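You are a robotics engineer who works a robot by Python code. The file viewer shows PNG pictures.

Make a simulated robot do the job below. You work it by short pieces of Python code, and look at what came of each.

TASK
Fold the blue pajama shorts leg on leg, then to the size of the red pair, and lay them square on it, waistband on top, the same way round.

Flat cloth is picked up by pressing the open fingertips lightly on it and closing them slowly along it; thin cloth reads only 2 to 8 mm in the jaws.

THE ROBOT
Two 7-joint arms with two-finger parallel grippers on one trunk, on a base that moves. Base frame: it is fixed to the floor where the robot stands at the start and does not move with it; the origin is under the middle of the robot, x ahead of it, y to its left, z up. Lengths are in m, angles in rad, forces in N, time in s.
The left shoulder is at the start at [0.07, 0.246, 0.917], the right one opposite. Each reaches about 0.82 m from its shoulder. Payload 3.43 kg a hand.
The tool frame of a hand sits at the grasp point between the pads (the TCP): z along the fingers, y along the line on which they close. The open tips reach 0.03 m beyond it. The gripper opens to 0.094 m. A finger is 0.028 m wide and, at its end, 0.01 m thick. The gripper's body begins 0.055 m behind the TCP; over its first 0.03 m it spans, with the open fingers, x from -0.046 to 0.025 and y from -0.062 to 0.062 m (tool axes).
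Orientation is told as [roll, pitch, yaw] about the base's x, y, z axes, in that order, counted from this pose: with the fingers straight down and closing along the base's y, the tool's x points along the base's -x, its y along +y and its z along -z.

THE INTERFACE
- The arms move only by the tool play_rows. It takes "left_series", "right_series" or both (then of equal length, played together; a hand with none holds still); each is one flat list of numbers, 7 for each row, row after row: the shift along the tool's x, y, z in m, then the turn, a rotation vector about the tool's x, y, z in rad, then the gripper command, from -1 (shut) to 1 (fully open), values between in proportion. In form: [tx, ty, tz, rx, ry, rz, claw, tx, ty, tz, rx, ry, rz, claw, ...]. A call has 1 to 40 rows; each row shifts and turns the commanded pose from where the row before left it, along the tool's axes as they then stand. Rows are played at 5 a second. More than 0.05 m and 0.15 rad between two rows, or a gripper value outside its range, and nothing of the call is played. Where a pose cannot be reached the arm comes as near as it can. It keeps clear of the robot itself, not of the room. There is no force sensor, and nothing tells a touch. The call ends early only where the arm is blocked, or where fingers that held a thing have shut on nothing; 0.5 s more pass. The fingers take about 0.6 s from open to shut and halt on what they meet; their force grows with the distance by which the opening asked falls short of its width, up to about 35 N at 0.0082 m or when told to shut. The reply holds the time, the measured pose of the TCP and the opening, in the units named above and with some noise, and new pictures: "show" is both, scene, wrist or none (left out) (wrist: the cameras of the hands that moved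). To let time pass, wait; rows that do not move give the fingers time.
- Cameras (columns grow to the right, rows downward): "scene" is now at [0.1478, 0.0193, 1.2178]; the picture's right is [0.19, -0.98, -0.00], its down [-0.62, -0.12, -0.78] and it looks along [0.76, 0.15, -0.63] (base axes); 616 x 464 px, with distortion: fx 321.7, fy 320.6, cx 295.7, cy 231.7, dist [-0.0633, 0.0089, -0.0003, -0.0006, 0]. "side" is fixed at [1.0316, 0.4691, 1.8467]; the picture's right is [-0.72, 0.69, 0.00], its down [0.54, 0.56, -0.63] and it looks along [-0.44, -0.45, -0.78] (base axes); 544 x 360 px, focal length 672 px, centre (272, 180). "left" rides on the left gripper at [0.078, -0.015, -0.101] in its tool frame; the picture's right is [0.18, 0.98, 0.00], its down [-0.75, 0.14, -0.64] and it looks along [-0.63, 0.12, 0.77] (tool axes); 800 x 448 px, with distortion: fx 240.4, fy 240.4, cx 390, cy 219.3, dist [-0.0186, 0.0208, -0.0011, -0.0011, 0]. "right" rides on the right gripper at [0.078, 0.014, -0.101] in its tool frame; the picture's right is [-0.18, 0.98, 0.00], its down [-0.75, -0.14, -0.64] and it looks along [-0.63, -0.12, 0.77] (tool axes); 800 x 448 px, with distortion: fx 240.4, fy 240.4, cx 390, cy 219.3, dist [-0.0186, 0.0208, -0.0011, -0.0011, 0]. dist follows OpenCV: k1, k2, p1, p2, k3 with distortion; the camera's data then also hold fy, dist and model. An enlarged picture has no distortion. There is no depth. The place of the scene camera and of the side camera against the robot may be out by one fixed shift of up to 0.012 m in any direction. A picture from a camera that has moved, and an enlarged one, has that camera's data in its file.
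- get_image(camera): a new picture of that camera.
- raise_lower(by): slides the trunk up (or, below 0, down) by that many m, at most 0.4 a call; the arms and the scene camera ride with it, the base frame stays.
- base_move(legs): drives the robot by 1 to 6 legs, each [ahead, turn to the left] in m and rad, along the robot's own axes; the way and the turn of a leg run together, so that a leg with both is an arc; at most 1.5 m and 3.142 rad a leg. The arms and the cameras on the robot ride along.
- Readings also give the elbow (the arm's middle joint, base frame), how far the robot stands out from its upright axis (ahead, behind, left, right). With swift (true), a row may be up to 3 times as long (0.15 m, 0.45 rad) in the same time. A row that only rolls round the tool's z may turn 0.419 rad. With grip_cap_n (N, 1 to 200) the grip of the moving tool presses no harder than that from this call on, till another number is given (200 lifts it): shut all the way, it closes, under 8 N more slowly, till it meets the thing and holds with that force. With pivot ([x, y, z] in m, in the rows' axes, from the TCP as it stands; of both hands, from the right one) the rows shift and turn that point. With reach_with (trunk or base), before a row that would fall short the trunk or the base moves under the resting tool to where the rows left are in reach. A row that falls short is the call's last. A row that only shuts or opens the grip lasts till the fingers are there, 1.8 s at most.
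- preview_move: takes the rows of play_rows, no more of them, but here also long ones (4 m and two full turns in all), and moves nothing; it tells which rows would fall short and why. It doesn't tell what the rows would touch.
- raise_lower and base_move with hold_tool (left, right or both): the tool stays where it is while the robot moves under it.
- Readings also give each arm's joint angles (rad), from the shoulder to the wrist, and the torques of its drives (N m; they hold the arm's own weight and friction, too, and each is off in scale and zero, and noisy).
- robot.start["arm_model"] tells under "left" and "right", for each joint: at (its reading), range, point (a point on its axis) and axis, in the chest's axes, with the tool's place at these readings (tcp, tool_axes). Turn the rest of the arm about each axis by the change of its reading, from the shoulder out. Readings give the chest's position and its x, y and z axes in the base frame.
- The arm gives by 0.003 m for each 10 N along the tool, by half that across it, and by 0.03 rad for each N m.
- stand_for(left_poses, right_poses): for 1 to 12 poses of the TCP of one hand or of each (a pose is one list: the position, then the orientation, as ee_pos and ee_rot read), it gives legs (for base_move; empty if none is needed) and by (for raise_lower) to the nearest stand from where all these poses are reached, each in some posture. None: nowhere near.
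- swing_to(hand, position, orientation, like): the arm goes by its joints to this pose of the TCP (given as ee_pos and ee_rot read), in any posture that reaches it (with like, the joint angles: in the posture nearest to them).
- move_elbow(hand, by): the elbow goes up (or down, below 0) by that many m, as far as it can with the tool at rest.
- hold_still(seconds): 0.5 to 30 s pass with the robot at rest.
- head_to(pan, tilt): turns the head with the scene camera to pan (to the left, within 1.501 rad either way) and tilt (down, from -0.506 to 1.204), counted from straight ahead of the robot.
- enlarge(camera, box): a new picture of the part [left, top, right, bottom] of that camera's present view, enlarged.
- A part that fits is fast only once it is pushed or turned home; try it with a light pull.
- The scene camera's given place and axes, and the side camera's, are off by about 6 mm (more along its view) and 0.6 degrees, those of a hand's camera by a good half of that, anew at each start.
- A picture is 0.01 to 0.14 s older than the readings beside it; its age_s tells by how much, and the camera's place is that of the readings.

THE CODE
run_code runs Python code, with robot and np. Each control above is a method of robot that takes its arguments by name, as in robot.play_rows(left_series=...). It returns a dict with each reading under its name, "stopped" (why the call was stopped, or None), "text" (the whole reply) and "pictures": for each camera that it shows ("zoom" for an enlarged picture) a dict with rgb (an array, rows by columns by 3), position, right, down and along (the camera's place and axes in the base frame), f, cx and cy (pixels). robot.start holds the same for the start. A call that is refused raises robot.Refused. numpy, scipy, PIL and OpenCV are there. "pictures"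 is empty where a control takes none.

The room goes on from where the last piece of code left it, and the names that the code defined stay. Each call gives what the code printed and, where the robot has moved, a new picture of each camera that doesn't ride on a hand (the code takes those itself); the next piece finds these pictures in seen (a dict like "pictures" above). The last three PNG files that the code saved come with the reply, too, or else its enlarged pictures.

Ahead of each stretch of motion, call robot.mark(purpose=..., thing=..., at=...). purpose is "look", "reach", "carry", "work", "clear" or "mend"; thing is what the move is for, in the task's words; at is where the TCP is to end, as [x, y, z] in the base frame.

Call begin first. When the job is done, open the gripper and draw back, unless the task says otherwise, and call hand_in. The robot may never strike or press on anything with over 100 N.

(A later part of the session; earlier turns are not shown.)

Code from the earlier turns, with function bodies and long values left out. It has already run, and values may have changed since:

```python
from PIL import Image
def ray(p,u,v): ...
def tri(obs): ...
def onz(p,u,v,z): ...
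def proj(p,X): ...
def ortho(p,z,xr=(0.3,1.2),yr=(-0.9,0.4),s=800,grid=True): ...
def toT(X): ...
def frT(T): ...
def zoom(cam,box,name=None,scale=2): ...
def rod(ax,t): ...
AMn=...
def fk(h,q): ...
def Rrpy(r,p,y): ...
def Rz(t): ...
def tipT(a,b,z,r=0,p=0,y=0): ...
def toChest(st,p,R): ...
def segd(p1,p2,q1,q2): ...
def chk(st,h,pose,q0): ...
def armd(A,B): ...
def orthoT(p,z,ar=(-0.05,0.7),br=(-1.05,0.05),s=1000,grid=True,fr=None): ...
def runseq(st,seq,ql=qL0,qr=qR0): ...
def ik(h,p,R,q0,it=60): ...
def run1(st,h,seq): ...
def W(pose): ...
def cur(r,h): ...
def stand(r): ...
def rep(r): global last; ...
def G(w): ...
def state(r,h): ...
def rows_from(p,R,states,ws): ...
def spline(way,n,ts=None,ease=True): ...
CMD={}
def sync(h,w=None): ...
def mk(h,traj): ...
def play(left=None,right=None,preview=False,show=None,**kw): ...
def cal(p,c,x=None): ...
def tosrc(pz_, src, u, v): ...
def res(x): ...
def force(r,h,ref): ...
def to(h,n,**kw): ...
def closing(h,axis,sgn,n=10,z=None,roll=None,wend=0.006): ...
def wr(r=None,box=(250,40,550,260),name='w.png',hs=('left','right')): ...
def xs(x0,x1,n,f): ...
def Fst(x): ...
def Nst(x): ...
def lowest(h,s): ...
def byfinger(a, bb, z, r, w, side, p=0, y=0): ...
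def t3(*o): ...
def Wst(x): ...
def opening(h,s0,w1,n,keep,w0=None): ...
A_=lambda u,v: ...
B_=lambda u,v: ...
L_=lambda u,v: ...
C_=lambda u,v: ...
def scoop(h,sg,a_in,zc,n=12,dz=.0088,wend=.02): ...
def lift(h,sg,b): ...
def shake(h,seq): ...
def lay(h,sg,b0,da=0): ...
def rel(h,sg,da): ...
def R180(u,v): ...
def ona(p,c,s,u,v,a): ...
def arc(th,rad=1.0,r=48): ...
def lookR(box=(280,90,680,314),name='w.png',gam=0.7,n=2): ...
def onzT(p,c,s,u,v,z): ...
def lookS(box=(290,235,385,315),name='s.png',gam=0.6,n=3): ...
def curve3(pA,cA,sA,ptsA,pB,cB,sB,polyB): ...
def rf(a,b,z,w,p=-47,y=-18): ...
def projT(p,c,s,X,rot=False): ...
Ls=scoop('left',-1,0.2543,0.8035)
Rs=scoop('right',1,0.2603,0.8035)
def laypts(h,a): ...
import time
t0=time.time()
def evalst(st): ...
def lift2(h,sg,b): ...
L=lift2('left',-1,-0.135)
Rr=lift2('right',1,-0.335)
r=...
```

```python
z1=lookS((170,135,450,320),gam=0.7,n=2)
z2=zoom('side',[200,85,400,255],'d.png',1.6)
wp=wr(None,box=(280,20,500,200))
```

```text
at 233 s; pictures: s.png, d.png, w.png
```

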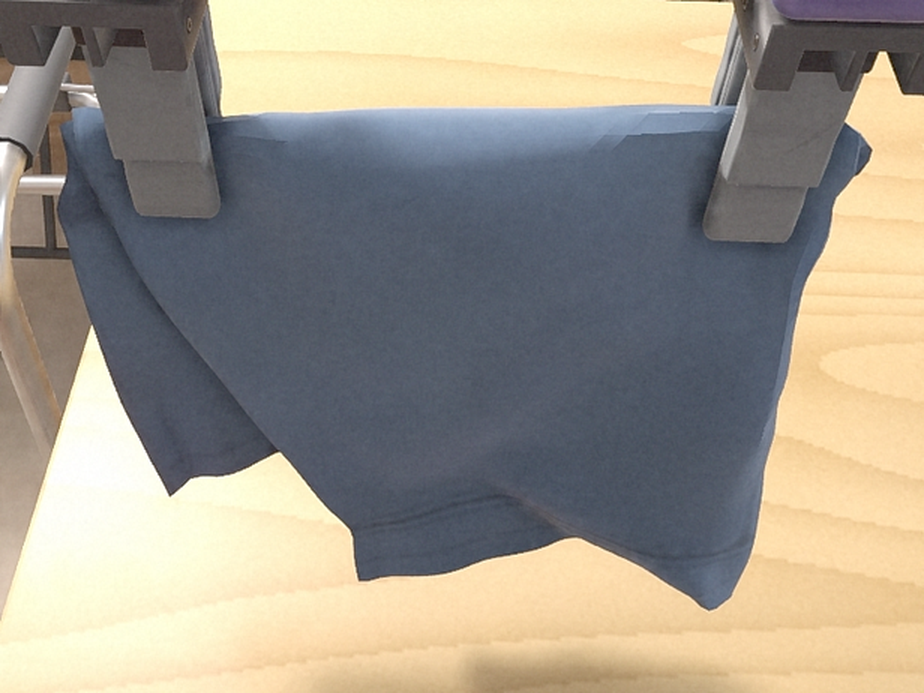

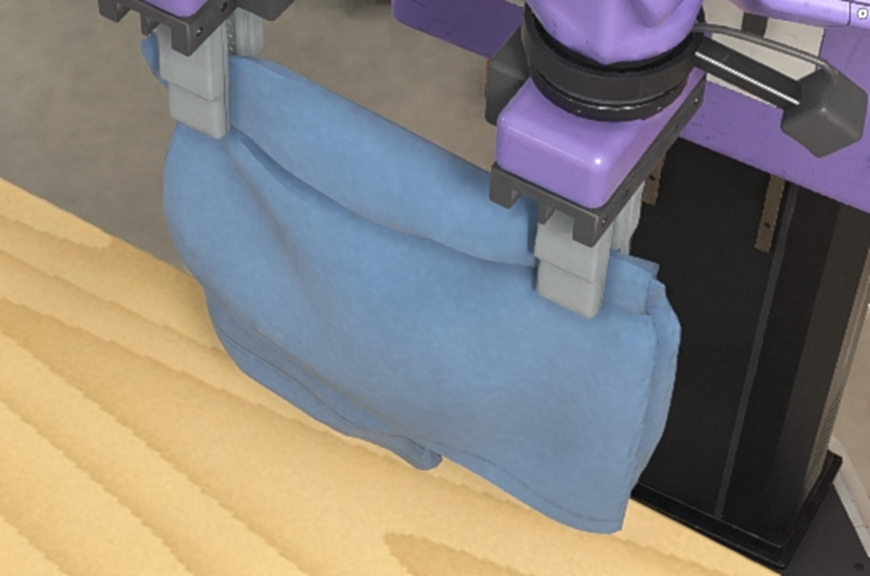

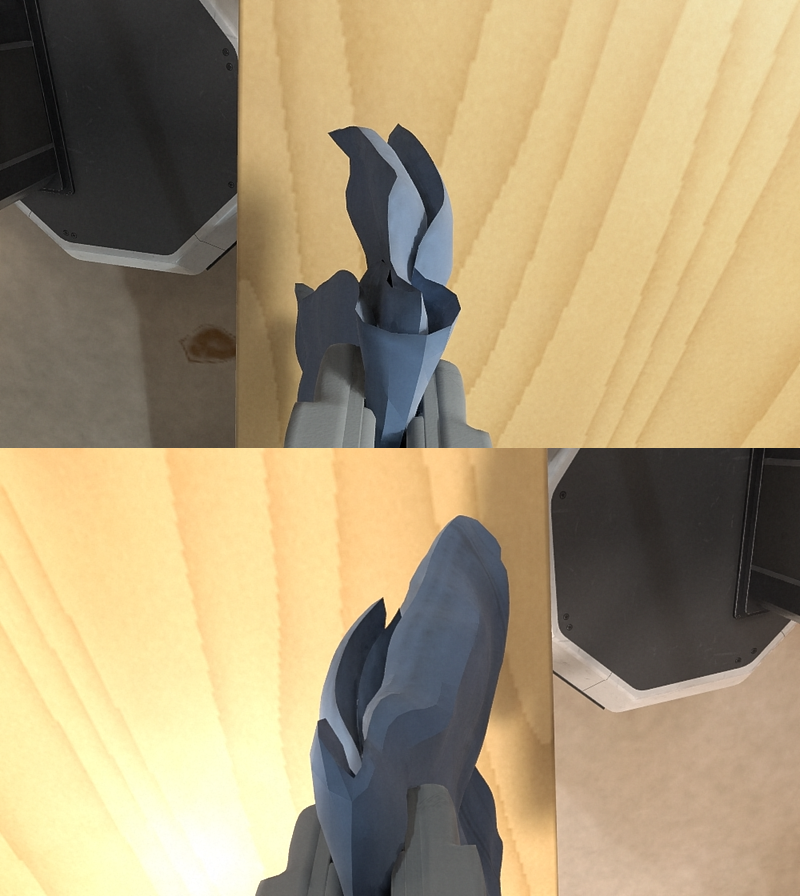

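```python
print('hem inner leg outer corner',t3((z1,'scene',1.5,171,495),(wp[0],'left',1,329,132)))
print('hem outer leg outer corner',t3((z2,'side',1.6,622,531),(wp[0],'left',1,399,124)))
print('Lc',t3((z1,'scene',1.5,359,580),(wp[0],'left',1,296,284)))
print('S',t3((z1,'scene',1.5,712,609),(wp[1],'right',1,462,516-448)))
print('inseam hem',t3((z2,'side',1.6,240,372),(wp[1],'right',1,383,598-448)))
print('Uc?',t3((z2,'side',1.6,428,469),(z1,'scene',1.5,359,580)))
```

```text
hem inner leg outer corner (array([ 0.0595, -0.1074,  0.9138]), [0.0011, 0.0011])
hem outer leg outer corner (array([ 0.0888, -0.1002,  0.9062]), [0.0012, 0.0012])
Lc (array([ 0.0448, -0.1956,  0.8664]), [0.0002, 0.0002])
S (array([ 0.0519, -0.376 ,  0.8387]), [0.0011, 0.0011])
inseam hem (array([ 0.0901, -0.3446,  0.8614]), [0.0103, 0.0103])
Uc? (array([ 0.0639, -0.2086,  0.8405]), [0.0163, 0.0163])
at 233 s; pictures: none, as the robot has not moved
```

```python
a0,b0,h0,_=stand(last);at,bt,ht=-0.275,-0.612,-43
d=np.array([at-a0,bt-b0]);th=np.arctan2(d[1],d[0])
legs=[[0.0,float(th-np.radians(h0))],[float(np.linalg.norm(d)),0.0],[0.0,float(np.radians(ht)-th)]];print(legs)
robot.mark(purpose='carry',thing='blue pajama shorts',at=list(frT([-0.05,-0.968,1.114])))
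r=robot.base_move(legs=legs);rep(r);print(r['stopped']);sync('left');sync('right');print(CMD)
```

```text
[[0.0, -1.523289628773577], [0.3682406911406638, 0.0], [0.0, 0.7207980504160153]]
t 241.7 stopped None stand [ -0.261  -0.611 -40.336   1.046]
left tip [ 0.1114 -0.8102  1.0827] rpy [  -0.1   -0.1 -132.8] open 0.0094 q [2.34, 0.569, 1.421, 1.707, -0.124, -2.183, 0.302] tau [13.39, 0.75, 7.27, -4.42, -0.17, -0.25, 0.04] elb [ 0.18 -0.49  1.22]
right tip [-0.0227 -0.9532  1.0839] rpy [ 0.3  0.3 46.9] open 0.013 q [2.48, 0.604, 1.278, 1.758, -0.084, -2.108, 0.291] tau [11.46, -0.4, 5.74, -5.29, 0.13, -0.33, -0.15] elb [-0.33 -1.06  1.24]
None
{'left': array([   0.1114,   -0.8102,    1.0827,   -0.1146,   -0.1146, -132.8116,
          0.    ]), 'right': array([-0.0227, -0.9532,  1.0839,  0.2865,  0.2865, 46.8679,  0.    ])}
at 242 s; pictures: scene, side
```

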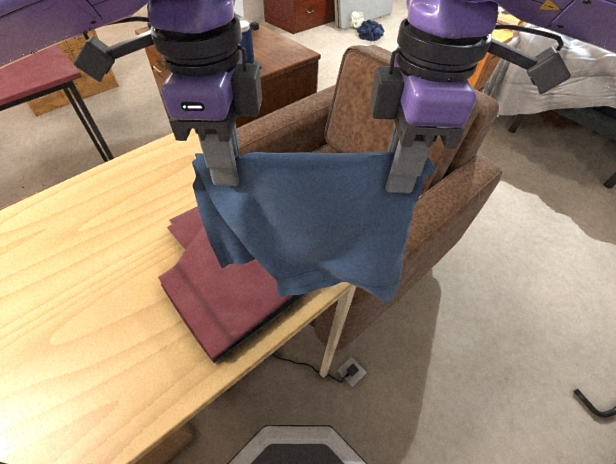

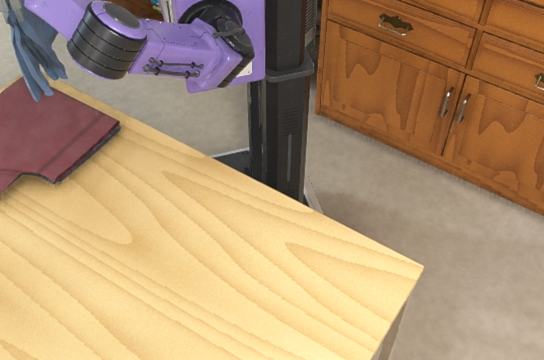

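```python
wp=wr(None,box=(250,30,550,230))
z1=lookS((140,170,400,380),gam=0.9,n=1)
z2=zoom('side',[0,40,200,220],'d.png',1.6)
```

```text
at 242 s; pictures: w.png, s.png, d.png
```

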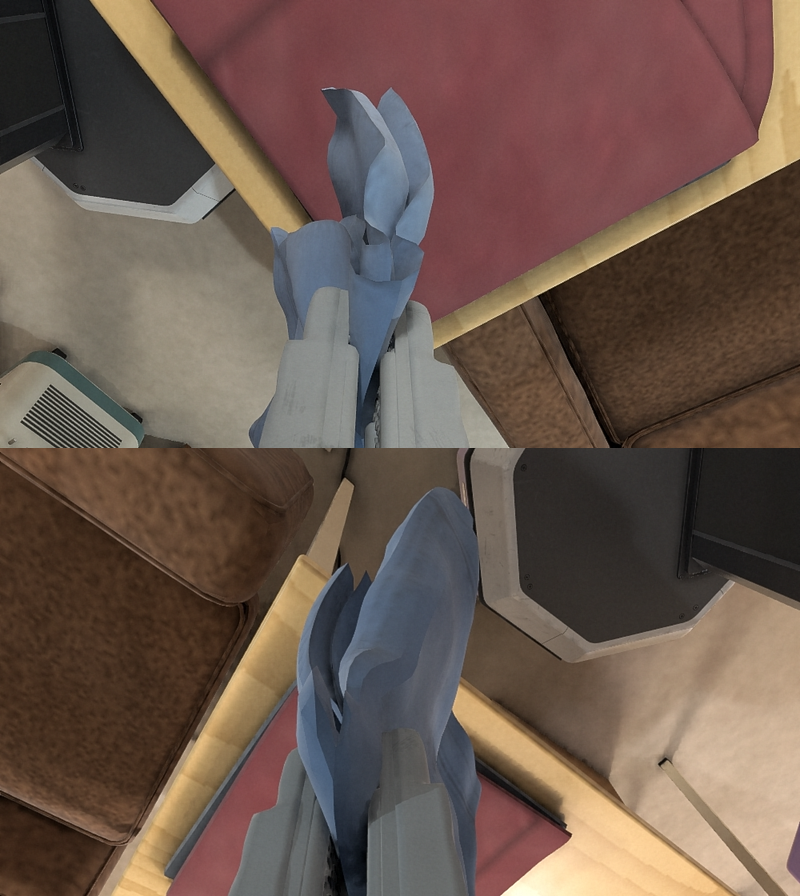

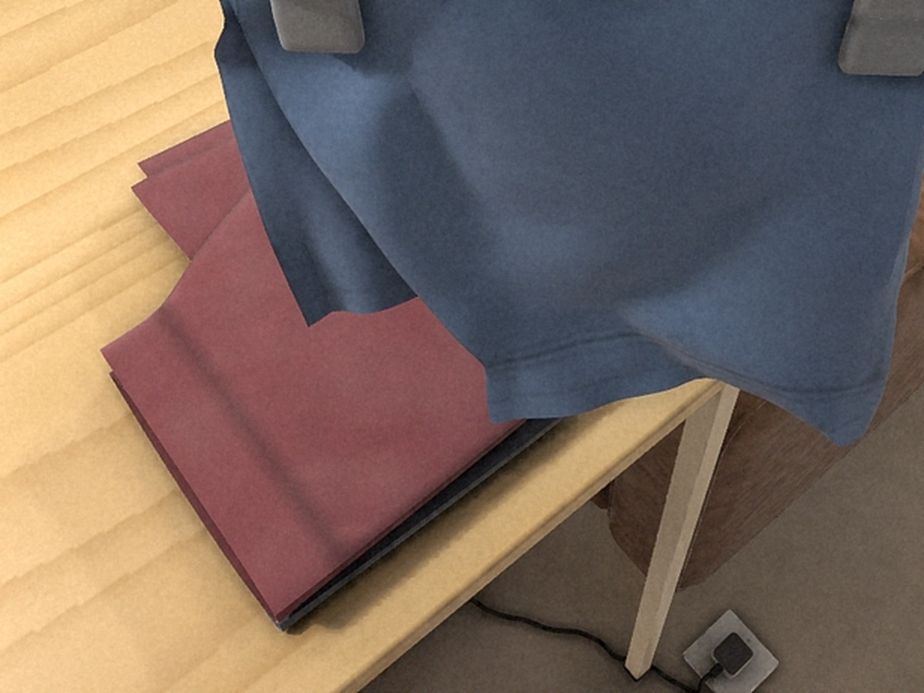

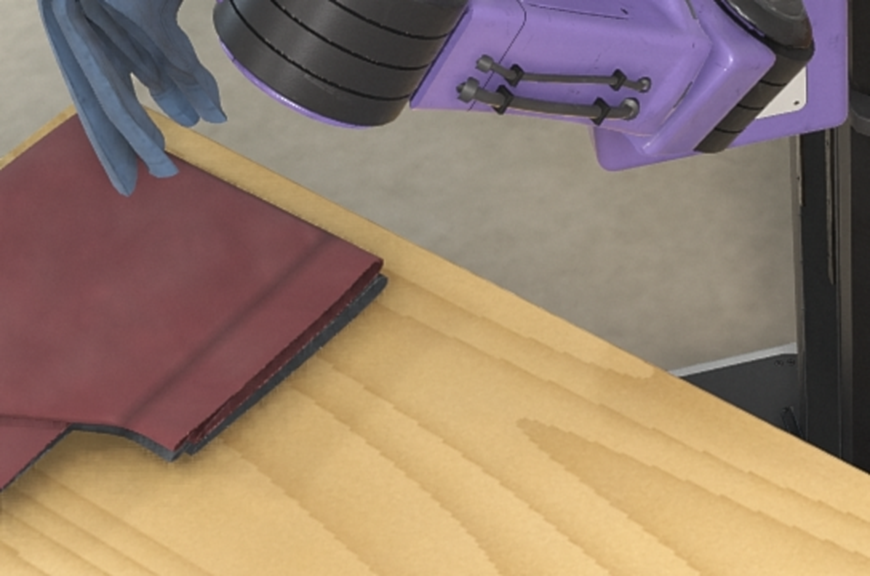

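```python
print('wb far',t3((z1,'scene',1.5,101,350),(z2,'side',1.6,172,449)))
print('wb near',t3((z1,'scene',1.5,275,618),(z2,'side',1.6,381,262)))
print('wb near',t3((z1,'scene',1.5,275,618),(wp[1],'right',1,571,834-448)))
for z in(0.820,0.826):
    print(z,'L nose far',onzT(wp[0],'left',1,759,143,z),'nose',onzT(wp[0],'left',1,435,320,z),'spine',onzT(wp[0],'left',1,178,35,z),onzT(wp[0],'left',1,313,221,z))
    print('  R',onzT(wp[1],'right',1,571,834-448,z),onzT(wp[1],'right',1,478,775-448,z),onzT(wp[1],'right',1,170,893-448,z),onzT(wp[1],'right',1,297,688-448,z))
    print('  S',onzT(z1,'scene',1.5,101,350,z),onzT(z1,'scene',1.5,275,618,z),onzT(z1,'scene',1.5,520,421,z),onzT(z1,'scene',1.5,131,188,z),onzT(z1,'scene',1.5,137,165,z))
    print('  side',onzT(z2,'side',1.6,172,449,z),onzT(z2,'side',1.6,381,262,z),onzT(z2,'side',1.6,76,113,z))
print('table edge',onzT(z1,'scene',1.5,345,688,0.801),onzT(z1,'scene',1.5,715,385,0.801))
print('Lc',t3((z1,'scene',1.5,490,420),(z2,'side',1.6,222,122)),'hem',t3((z1,'scene',1.5,310,326),(wp[0],'left',1,321,89)),t3((z2,'side',1.6,126,194),(wp[0],'left',1,390,88)),'S',t3((z1,'scene',1.5,843,444),(wp[1],'right',1,442,488-448)))
```

```text
wb far (array([ 0.2296, -0.6855,  0.8215]), [0.0017, 0.0017])
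wb near (array([ 0.0382, -0.6854,  0.8196]), [0.0008, 0.0008])
wb near (array([ 0.0389, -0.6847,  0.8161]), [0.0, 0.0])
0.82 L nose far [ 0.3226 -0.9505  0.82  ] nose [ 0.0765 -0.9528  0.82  ] spine [ 0.0377 -0.7009  0.82  ] [ 0.0398 -0.8332  0.82  ]
  R [ 0.0377 -0.6877  0.82  ] [ 0.0427 -0.7969  0.82  ] [ 0.3167 -0.9513  0.82  ] [ 0.0679 -0.9553  0.82  ]
  S [ 0.2294 -0.6842  0.82  ] [ 0.0374 -0.6847  0.82  ] [ 0.0424 -0.8406  0.82  ] [ 0.3278 -0.7504  0.82  ] [ 0.343 -0.762  0.82 ]
  side [ 0.2296 -0.6885  0.82  ] [ 0.0388 -0.6858  0.82  ] [ 0.0455 -0.9613  0.82  ]
0.826 L nose far [ 0.3201 -0.9473  0.826 ] nose [ 0.0777 -0.9495  0.826 ] spine [ 0.0395 -0.7015  0.826 ] [ 0.0415 -0.8317  0.826 ]
  R [ 0.0358 -0.6925  0.826 ] [ 0.0408 -0.7999  0.826 ] [ 0.3105 -0.952   0.826 ] [ 0.0656 -0.9559  0.826 ]
  S [ 0.2249 -0.6843  0.826 ] [ 0.0352 -0.6848  0.826 ] [ 0.04   -0.8389  0.826 ] [ 0.3222 -0.7497  0.826 ] [ 0.3372 -0.7612  0.826 ]
  side [ 0.2322 -0.6838  0.826 ] [ 0.0426 -0.6811  0.826 ] [ 0.0493 -0.955   0.826 ]
table edge [-0.0053 -0.6937  0.801 ] [-0.0047 -0.9469  0.801 ]
Lc (array([ 0.0323, -0.8157,  0.8737]), [0.0015, 0.0015]) hem (array([ 0.1082, -0.7651,  0.9136]), [0.0028, 0.0028]) (array([ 0.1388, -0.7806,  0.9151]), [0.0021, 0.0021]) S (array([-0.0852, -0.9508,  0.849 ]), [0.0019, 0.0019])
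at 242 s; pictures: none, as the robot has not moved
```

```python
HW=np.linalg.norm(CMD['left'][:2]-CMD['right'][:2])/2;print(HW)
def pair(T):
    T=np.atleast_2d(T);L=[];Rr=[]
    for a,b,z,ang,ln in T:
        t=np.radians(ang);o=HW*np.array([-np.sin(t),np.cos(t)])
        L.append([a+o[0],b+o[1],z,-ln,0,ang-90,0]);Rr.append([a-o[0],b-o[1],z,ln,0,ang+90,0])
    return np.array(L),np.array(Rr)
ANG=-88.8;ZS=0.824
def sp(s,h,ln): return [0.1755+s*np.cos(np.radians(ANG)),-0.685-s,ZS+h,ANG,ln]
m0=(CMD['left']+CMD['right'])/2;T0=[m0[0],m0[1],m0[2],m0[5],0];print(T0,pair(T0))
TA=spline([T0,[0.125,-0.765,1.108,-66,1],sp(-0.04,0.283,4)],18)
TB=spline([sp(-0.04,0.283,4),sp(-0.012,0.228,10),sp(0.032,0.172,16),sp(0.10,0.11,22),sp(0.16,0.06,24),sp(0.195,0.034,21)],22,ts=[0,.17,.37,.63,.85,1])
L,Rr=pair(np.vstack([TA,TB]));r=play(left=L,right=Rr,preview=True)
```

```text
0.09802709377466066
[np.float64(0.044370730801643096), np.float64(-0.8816781448235602), np.float64(1.083300434996795), np.float64(-42.971834634811735), 0] (array([[   0.1112,   -0.81  ,    1.0833,   -0.    ,    0.    , -132.9718,
           0.    ]]), array([[-0.0224, -0.9534,  1.0833,  0.    ,  0.    , 47.0282,  0.    ]]))
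left n 40 max step 0.021 rot 0.057
right n 40 max step 0.023 rot 0.057
every row is in reach
at 242 s; pictures: scene, side
```

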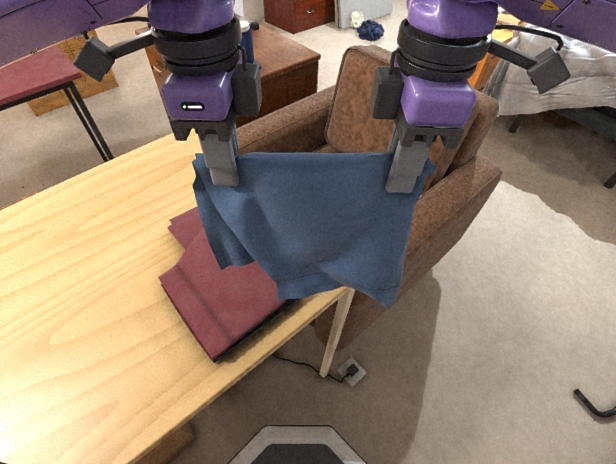

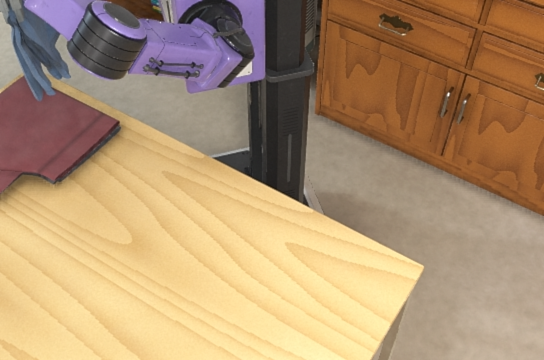

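```python
L,Rr=pair(TA)
robot.mark(purpose='carry',thing='blue pajama shorts',at=list(frT([0.08,-0.913,0.868])))
r=play(left=L,right=Rr)
z2=zoom('side',[0,0,220,200],'d.png',1.6)
wp=wr(None,box=(200,0,600,260))
```

```text
t 248.0 stopped None stand [ -0.261  -0.611 -40.336   1.046]
left tip [ 0.2731 -0.6425  1.1066] rpy [  -3.7    0.1 -178.6] open 0.0094 q [2.581, 0.993, 1.112, 1.66, 0.094, -2.669, -0.654] tau [12.03, -6.99, 7.54, -3.61, -0.25, -0.27, -0.14] elb [ 0.18 -0.36  1.19]
right tip [ 0.0763 -0.6464  1.107 ] rpy [3.7 0.1 1.7] open 0.013 q [2.381, -0.258, 1.677, 1.154, -0.03, -2.112, 1.531] tau [10.4, 8.8, 5.56, -4.59, 0.51, 0.21, 0.05] elb [-0.16 -0.89  1.25]
at 249 s; pictures: scene, side, d.png, w.png
```

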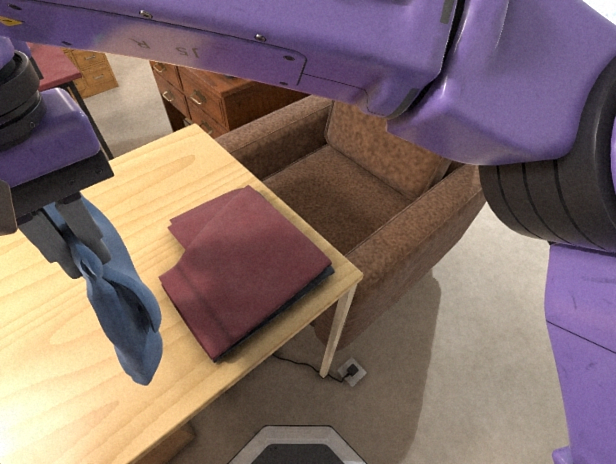

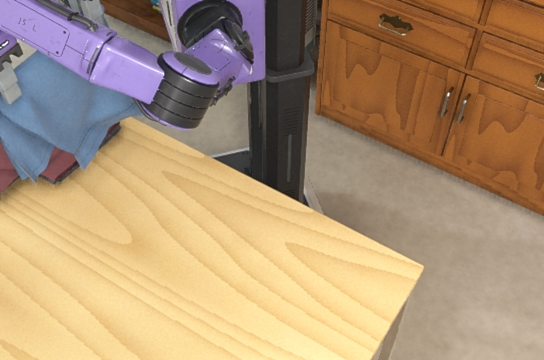

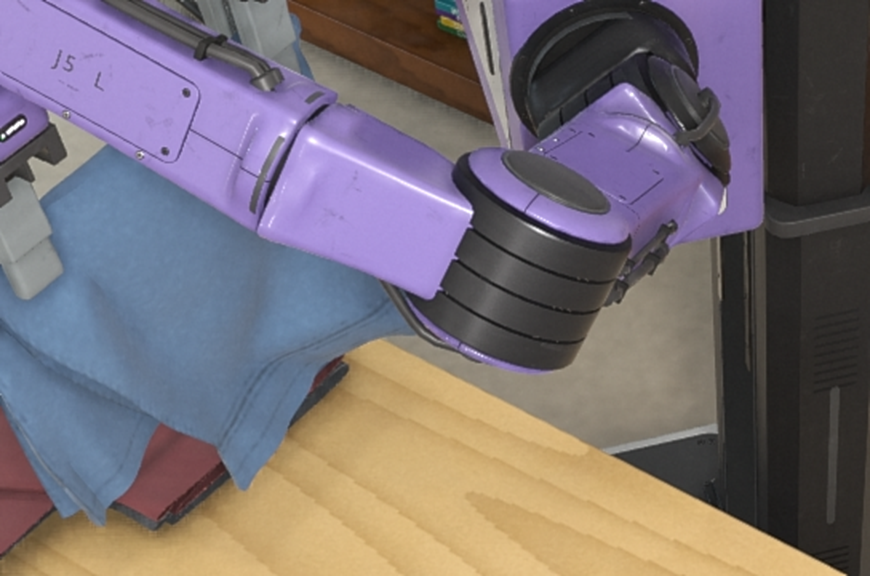

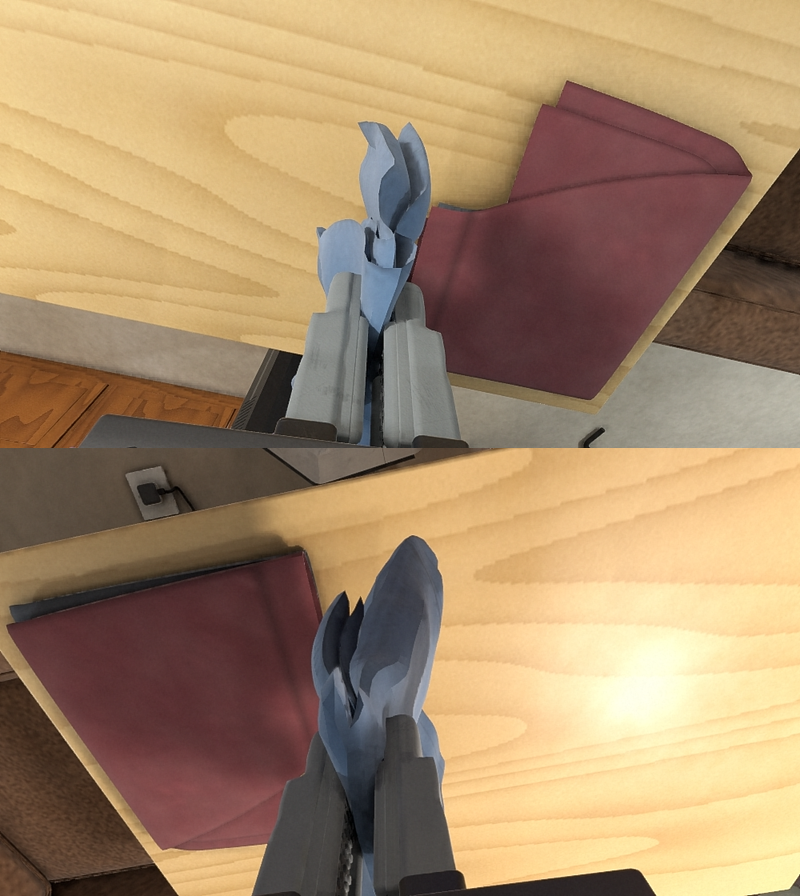

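```python
zref=lookS((80,170,370,390),gam=0.9,n=1);wref=wp
print('Lc',t3((z2,'side',1.6,244,490),(wp[0],'left',1,318,228)),'hem',t3((z2,'side',1.6,103,526),(wp[0],'left',1,358,123)),t3((z2,'side',1.6,63,517),(wp[0],'left',1,410,123)))
sS=seen['scene'];print('S',t3((sS,'scene',1,143,384),(wp[1],'right',1,415,536-448)))
print('red nose near',t3((sS,'scene',1,331,262),(wp[1],'right',1,7,625-448)),t3((wp[0],'left',1,592,400),(wp[1],'right',1,7,625-448)))
print('red nose far',t3((sS,'scene',1,248,186),(wp[0],'left',1,752,177)),t3((wp[0],'left',1,752,177),(wp[1],'right',1,163,849-448)))
print('red wb far',t3((sS,'scene',1,159,277),(wp[0],'left',1,431,207)),'near',t3((sS,'scene',1,214,359),(wp[1],'right',1,302,549-448)))
Image.fromarray(orthoT(cal(zref,'scene'),0.82,(0,0.42),(-1.05,-0.6),2000)).save('o.png')
```

```text
Lc (array([ 0.2224, -0.5865,  0.9115]), [0.0002, 0.0002]) hem (array([ 0.3075, -0.6091,  0.9495]), [0.0005, 0.0005]) (array([ 0.313 , -0.64  ,  0.9426]), [0.0002, 0.0002])
S (array([ 0.0315, -0.6017,  0.91  ]), [0.0, 0.0])
red nose near (array([ 0.0446, -0.9466,  0.833 ]), [0.0004, 0.0004]) (array([ 0.0454, -0.9525,  0.8237]), [0.0007, 0.0007])
red nose far (array([ 0.3214, -0.9498,  0.82  ]), [0.0005, 0.0005]) (array([ 0.3213, -0.9529,  0.8188]), [0.0013, 0.0013])
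red wb far (array([ 0.2311, -0.6828,  0.8165]), [0.0025, 0.0025]) near (array([ 0.034 , -0.6863,  0.8234]), [0.0012, 0.0012])
at 251 s; pictures: s.png, o.png
```

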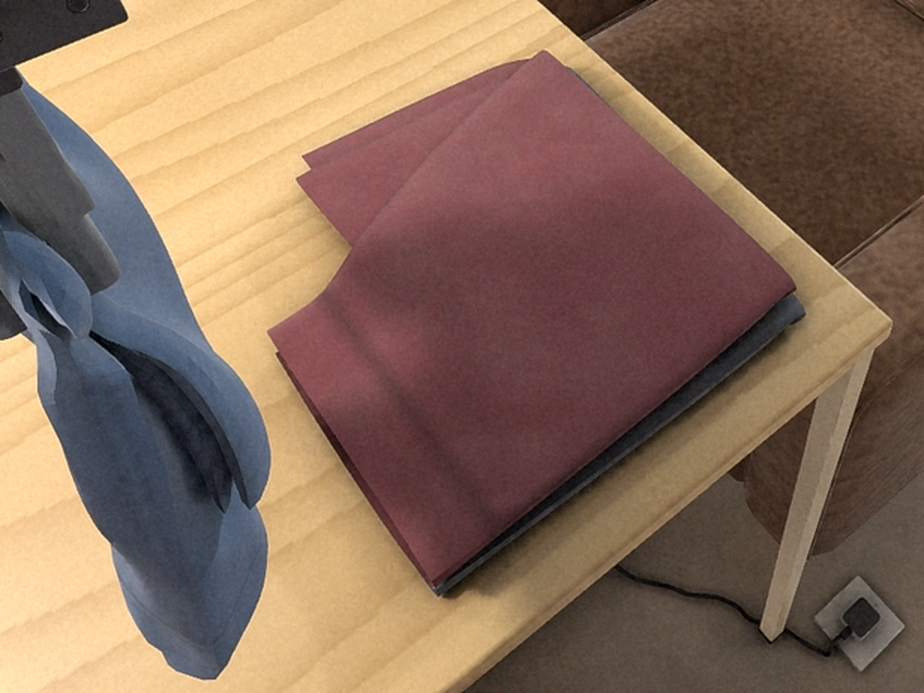

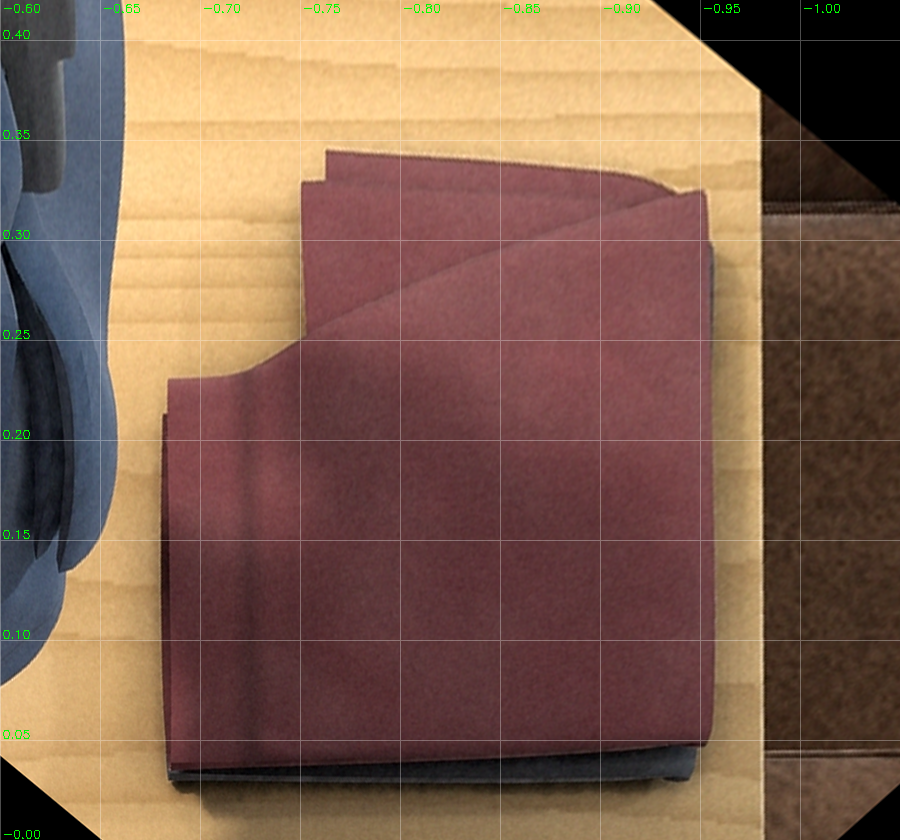

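```python
def sp(s,h,ln): return [0.1795+s*np.cos(np.radians(ANG)),-0.685-s,ZS+h,ANG,ln]
TB=spline([TA[-1],sp(-0.008,0.225,9),sp(0.018,0.19,13),sp(0.046,0.158,16),sp(0.10,0.105,21),sp(0.155,0.055,24),sp(0.188,0.031,22)],24,ts=[0,.19,.32,.44,.66,.87,1])
L,Rr=pair(TB);r=play(left=L,right=Rr,preview=True)
if 'every row' in r['text']:
    r=play(left=L[:15],right=Rr[:15])
    z1=lookS((80,170,370,390),gam=0.9,n=1)
    z2=zoom('side',[0,40,200,220],'d.png',1.6)
    wp=wr(None,box=(150,0,650,280))
```

```text
left n 24 max step 0.019 rot 0.027
right n 24 max step 0.019 rot 0.027
every row is in reach
t 254.3 stopped None stand [ -0.261  -0.611 -40.336   1.046]
left tip [ 0.2795 -0.7819  0.9292] rpy [ -21.1    0.1 -178.9] open 0.0094 q [2.035, 0.522, 1.14, 1.379, -0.318, -2.335, -0.808] tau [18.75, -0.36, 8.27, -2.87, -0.37, -0.27, -0.09] elb [ 0.21 -0.53  1.15]
right tip [ 0.0827 -0.7858  0.9301] rpy [20.9 -0.   1.4] open 0.013 q [1.808, 0.272, 1.578, 1.686, -0.553, -1.655, 1.169] tau [14.89, 0.86, 7.79, -1.46, 0.79, 0.27, 0.03] elb [-0.19 -1.06  1.11]
at 254 s; pictures: scene, side, s.png, d.png, w.png
```

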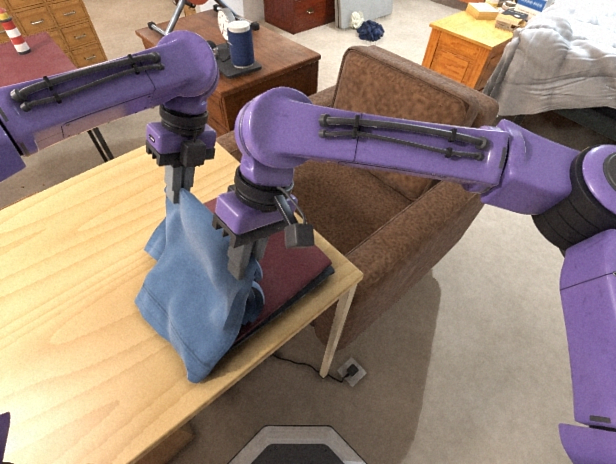

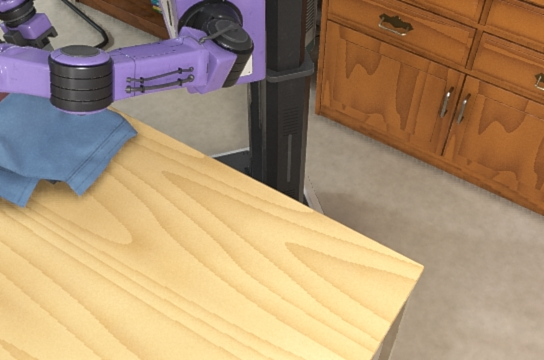

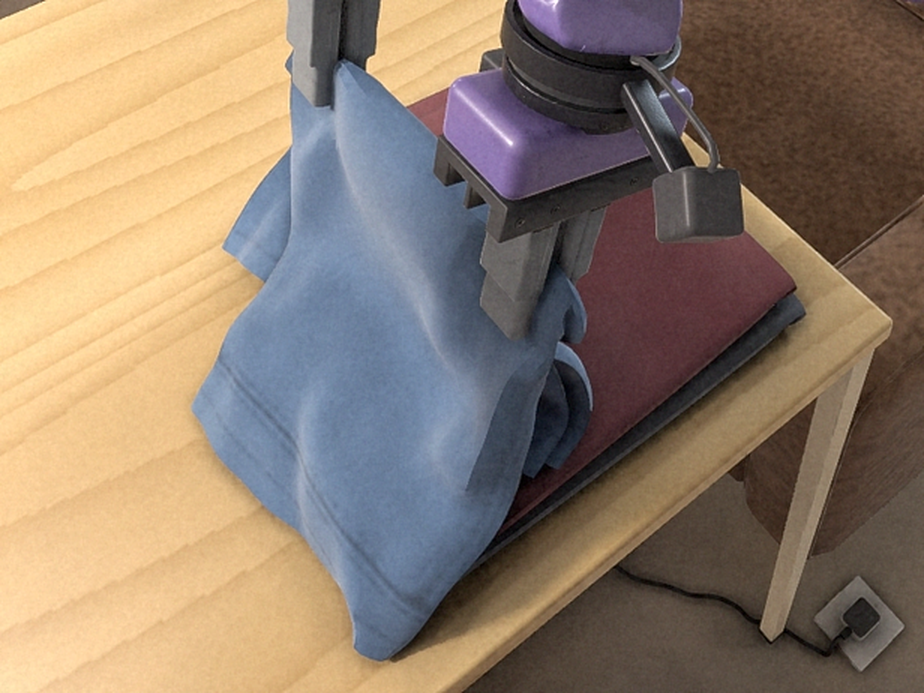

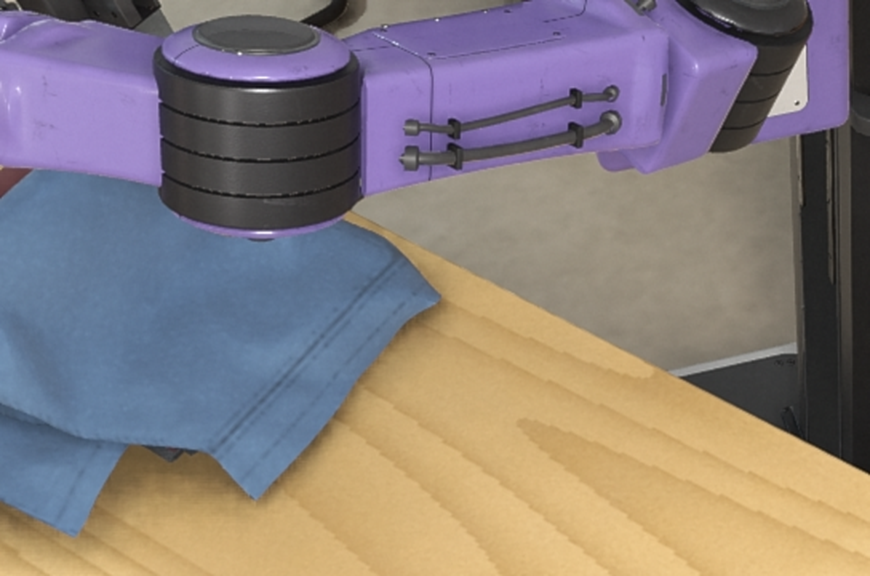

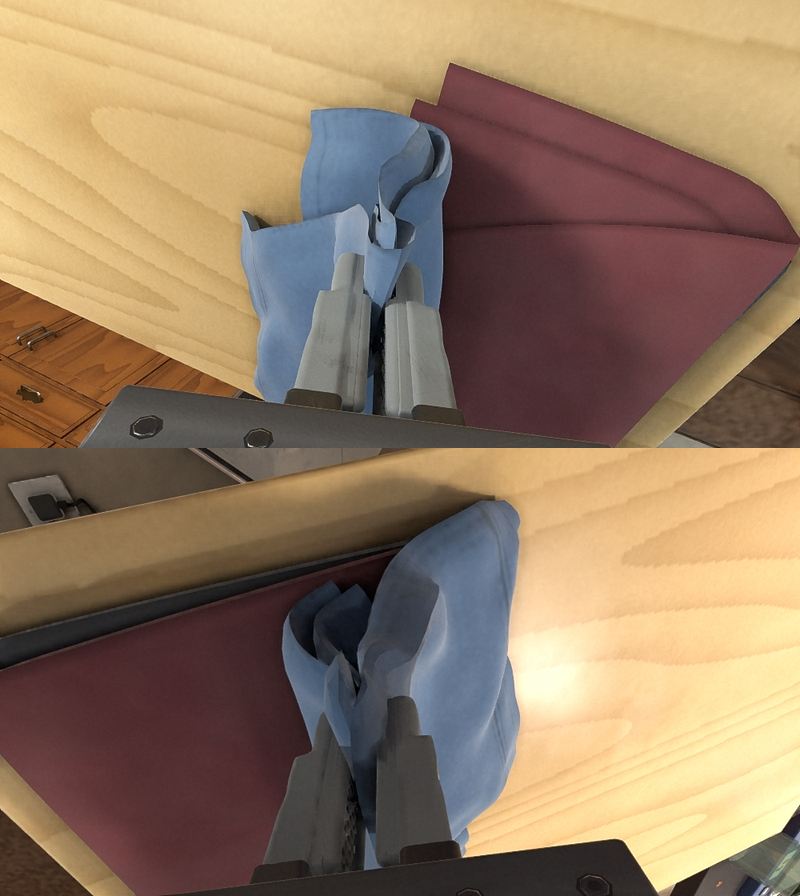

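```python
print('inseam hem',t3((z1,'scene',1.5,531,477),(wp[1],'right',1,357,585-448)),t3((z1,'scene',1.5,556,469),(wp[1],'right',1,330,582-448)))
TC=spline([TB[14],sp(0.143,0.081,23),sp(0.176,0.052,23),sp(0.193,0.029,21)],10,ts=[0,.42,.76,1])
L,Rr=pair(TC);r=play(left=L,right=Rr)
z1=lookS((110,170,380,390),gam=0.9,n=1)
z2=zoom('side',[0,40,200,220],'d.png',1.6)
wp=wr(None,box=(100,0,700,336))
```

```text
inseam hem (array([ 0.0474, -0.754 ,  0.8315]), [0.0004, 0.0004]) (array([ 0.0435, -0.7674,  0.8286]), [0.0003, 0.0003])
t 257.0 stopped None stand [ -0.261  -0.611 -40.336   1.045]
left tip [ 0.2814 -0.8754  0.854 ] rpy [ -21.2    0.2 -178.7] open 0.0094 q [1.773, 0.175, 1.19, 0.89, -0.456, -2.262, -0.951] tau [20.68, 1.36, 6.55, -2.38, -0.38, -0.13, -0.04] elb [ 0.18 -0.64  1.09]
right tip [ 0.0849 -0.879   0.8537] rpy [21.1 -0.1  1.5] open 0.013 q [1.639, 0.44, 1.529, 1.651, -0.681, -1.658, 0.946] tau [15.86, 0.63, 7.84, -0.22, 0.6, -0.02, 0.04] elb [-0.22 -1.09  1.06]
at 259 s; pictures: scene, side, s.png, d.png, w.png
```

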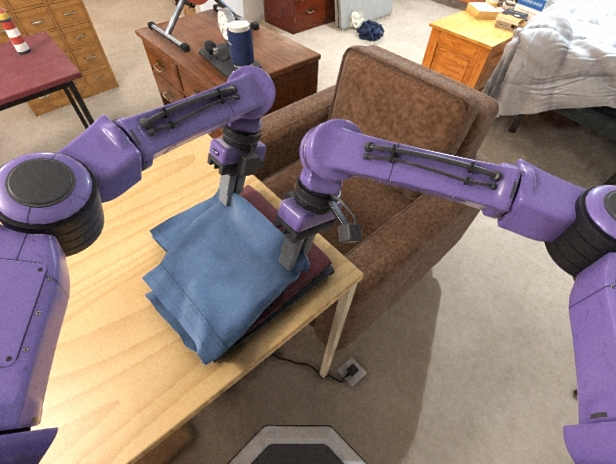

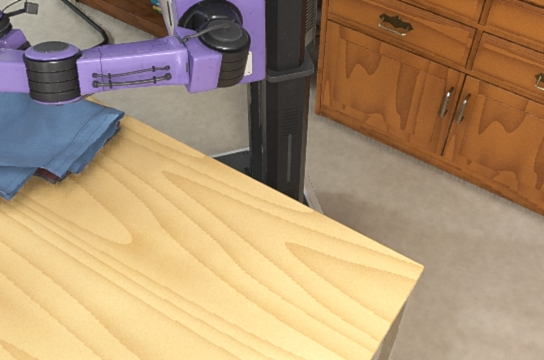

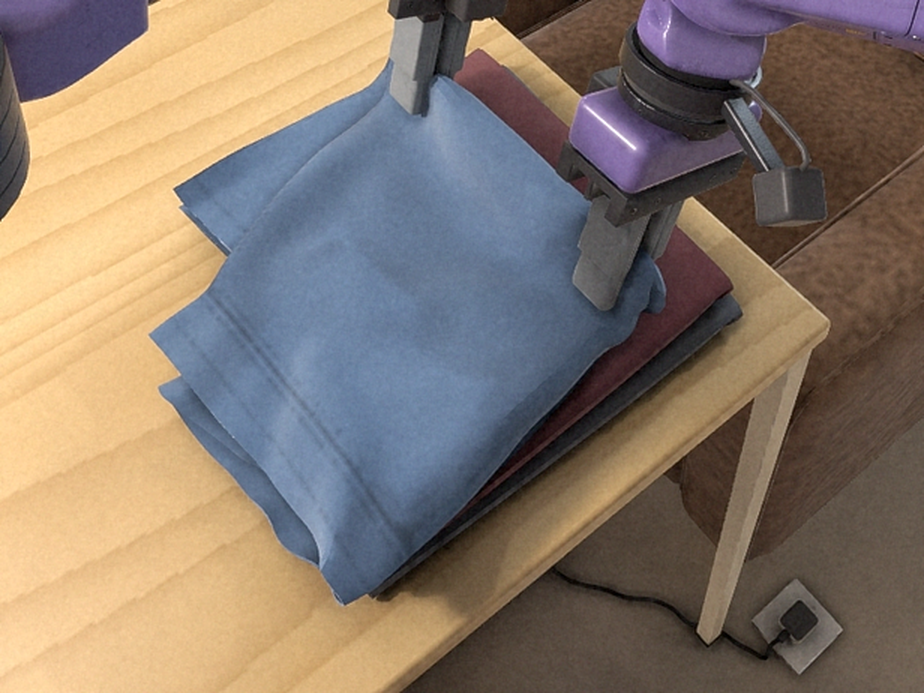

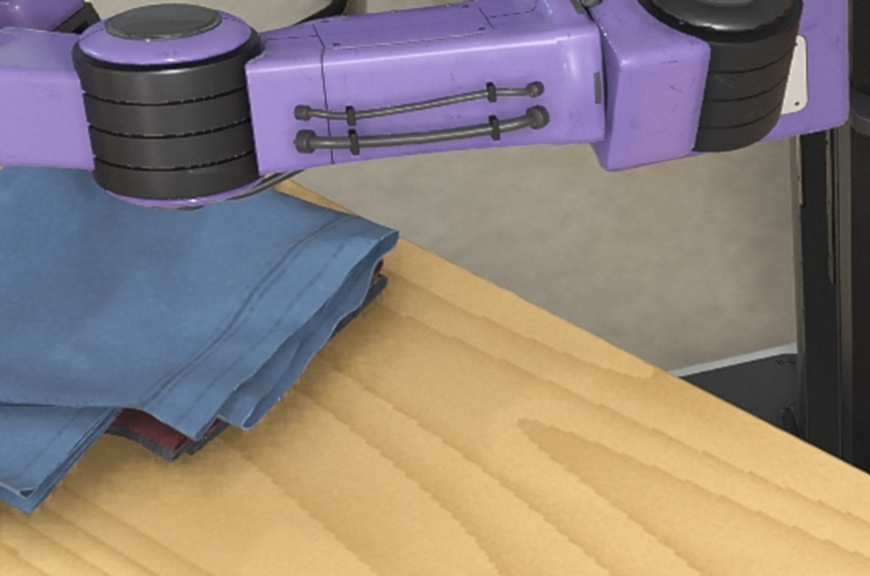

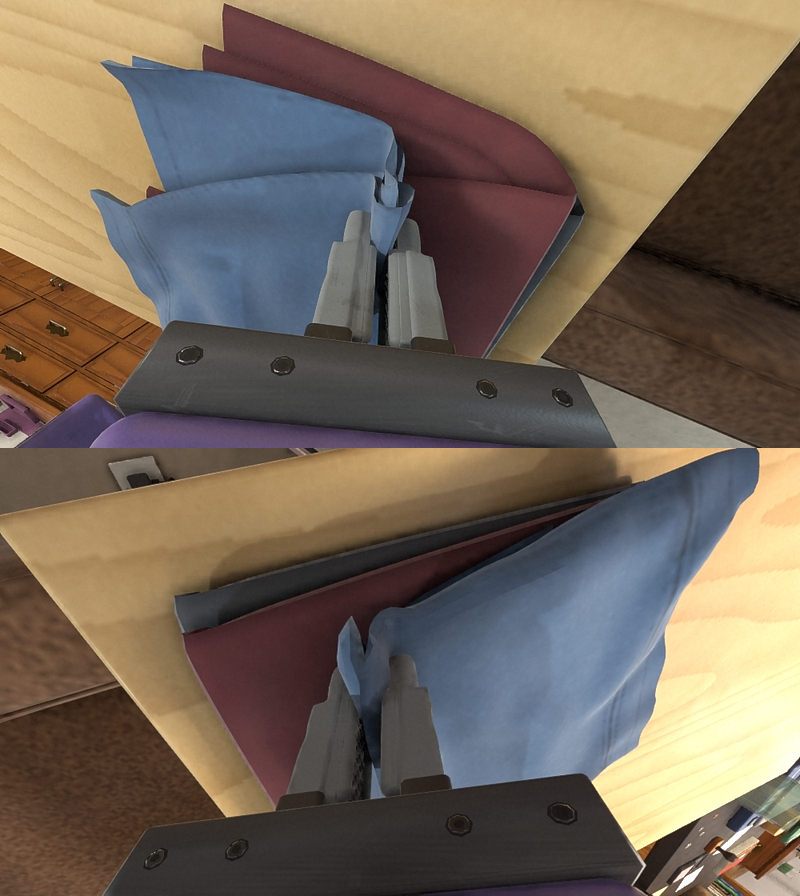

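```python
print('Lc',t3((z1,'scene',1.5,148,334),(z2,'side',1.6,198,443)))
print('Uc',t3((z1,'scene',1.5,159,389),(z2,'side',1.6,245,431),(wp[0],'left',1,91,192)))
print('S',t3((z1,'scene',1.5,343,604),(z2,'side',1.6,398,234)))
print('hem1',t3((z1,'scene',1.5,173,189),(wp[0],'left',1,101,63)),'hem2',t3((z1,'scene',1.5,180,207),(wp[0],'left',1,133,57)))
Image.fromarray(orthoT(cal(z1,'scene'),0.835,(0,0.42),(-1.05,-0.6),2000)).save('o.png')
```

```text
Lc (array([ 0.2287, -0.6604,  0.8442]), [0.0007, 0.0007])
Uc (array([ 0.2081, -0.6445,  0.837 ]), [0.0105, 0.0051, 0.0132])
S (array([ 0.0284, -0.6732,  0.8443]), [0.001, 0.001])
hem1 (array([ 0.3158, -0.7145,  0.8522]), [0.003, 0.003]) hem2 (array([ 0.3176, -0.7124,  0.8333]), [0.0033, 0.0033])
at 259 s; pictures: o.png
```

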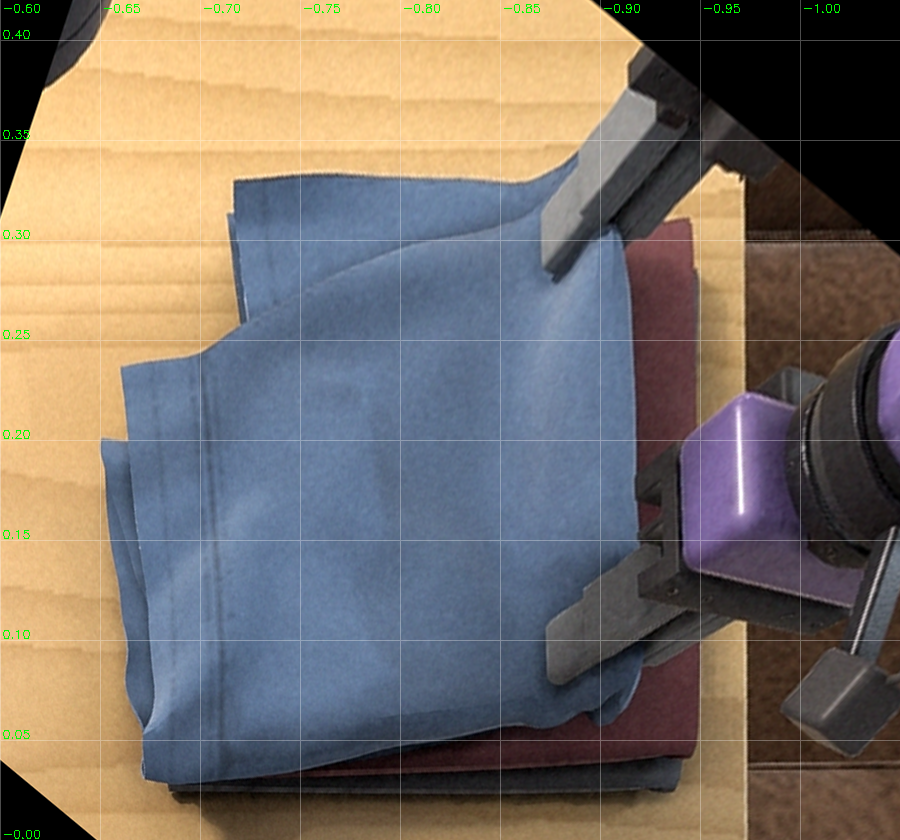

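```python
def fin(h,sg,a1,b1,y):
    s=CMD[h].copy()
    p=spline([s,[a1,s[1]+.75*(b1-s[1]),.845,sg*16,0,y,0],[a1,b1,.837,sg*13,0,y,0]],7,ts=[0,.6,1])
    w0=last[h+'_opening'];bin_=b1+w0/2;out=[]
    for w in np.linspace(w0+.008,.072,7):
        al=min(13,np.degrees(np.arcsin(.007/w)));out.append([a1,bin_-w/2,.837,sg*al,0,y,w])
    return p,np.array(out)
Lp,Lo=fin('left',-1,0.282,-0.905,-179.5);Rp,Ro_=fin('right',1,0.086,-0.897,0.5)
r=play(left=np.vstack([Lp,Lo]),right=np.vstack([Rp,Ro_]),preview=True)
if 'every row' in r['text']:
    robot.mark(purpose='carry',thing='blue pajama shorts onto the red pair',at=list(frT(tipT(*Rp[-1][:6])[0])))
    r=play(left=Lp,right=Rp)
    z1=lookS((110,170,380,390),gam=0.9,n=1)
    z2=zoom('side',[0,40,200,220],'d.png',1.6)
    wp=wr(None,box=(100,0,700,336))
```

```text
left n 14 max step 0.006 rot 0.041
right n 14 max step 0.004 rot 0.042
every row is in reach
t 262.7 stopped None stand [ -0.261  -0.611 -40.336   1.046]
left tip [ 0.2812 -0.9008  0.8445] rpy [ -13.9    0.4 -179.4] open 0.0104 q [1.742, 0.175, 1.243, 0.88, -0.592, -2.091, -1.059] tau [13.85, -1.11, 4.93, -1.72, 0.14, 1.63, -0.06] elb [ 0.19 -0.64  1.09]
right tip [ 0.0848 -0.8928  0.8434] rpy [13.5 -0.5  0.7] open 0.0133 q [1.684, 0.422, 1.47, 1.669, -0.766, -1.658, 0.995] tau [12.55, 1.03, 3.48, -0.42, -0.5, -0.8, 0.03] elb [-0.22 -1.09  1.07]
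at 263 s; pictures: scene, side, s.png, d.png, w.png
```

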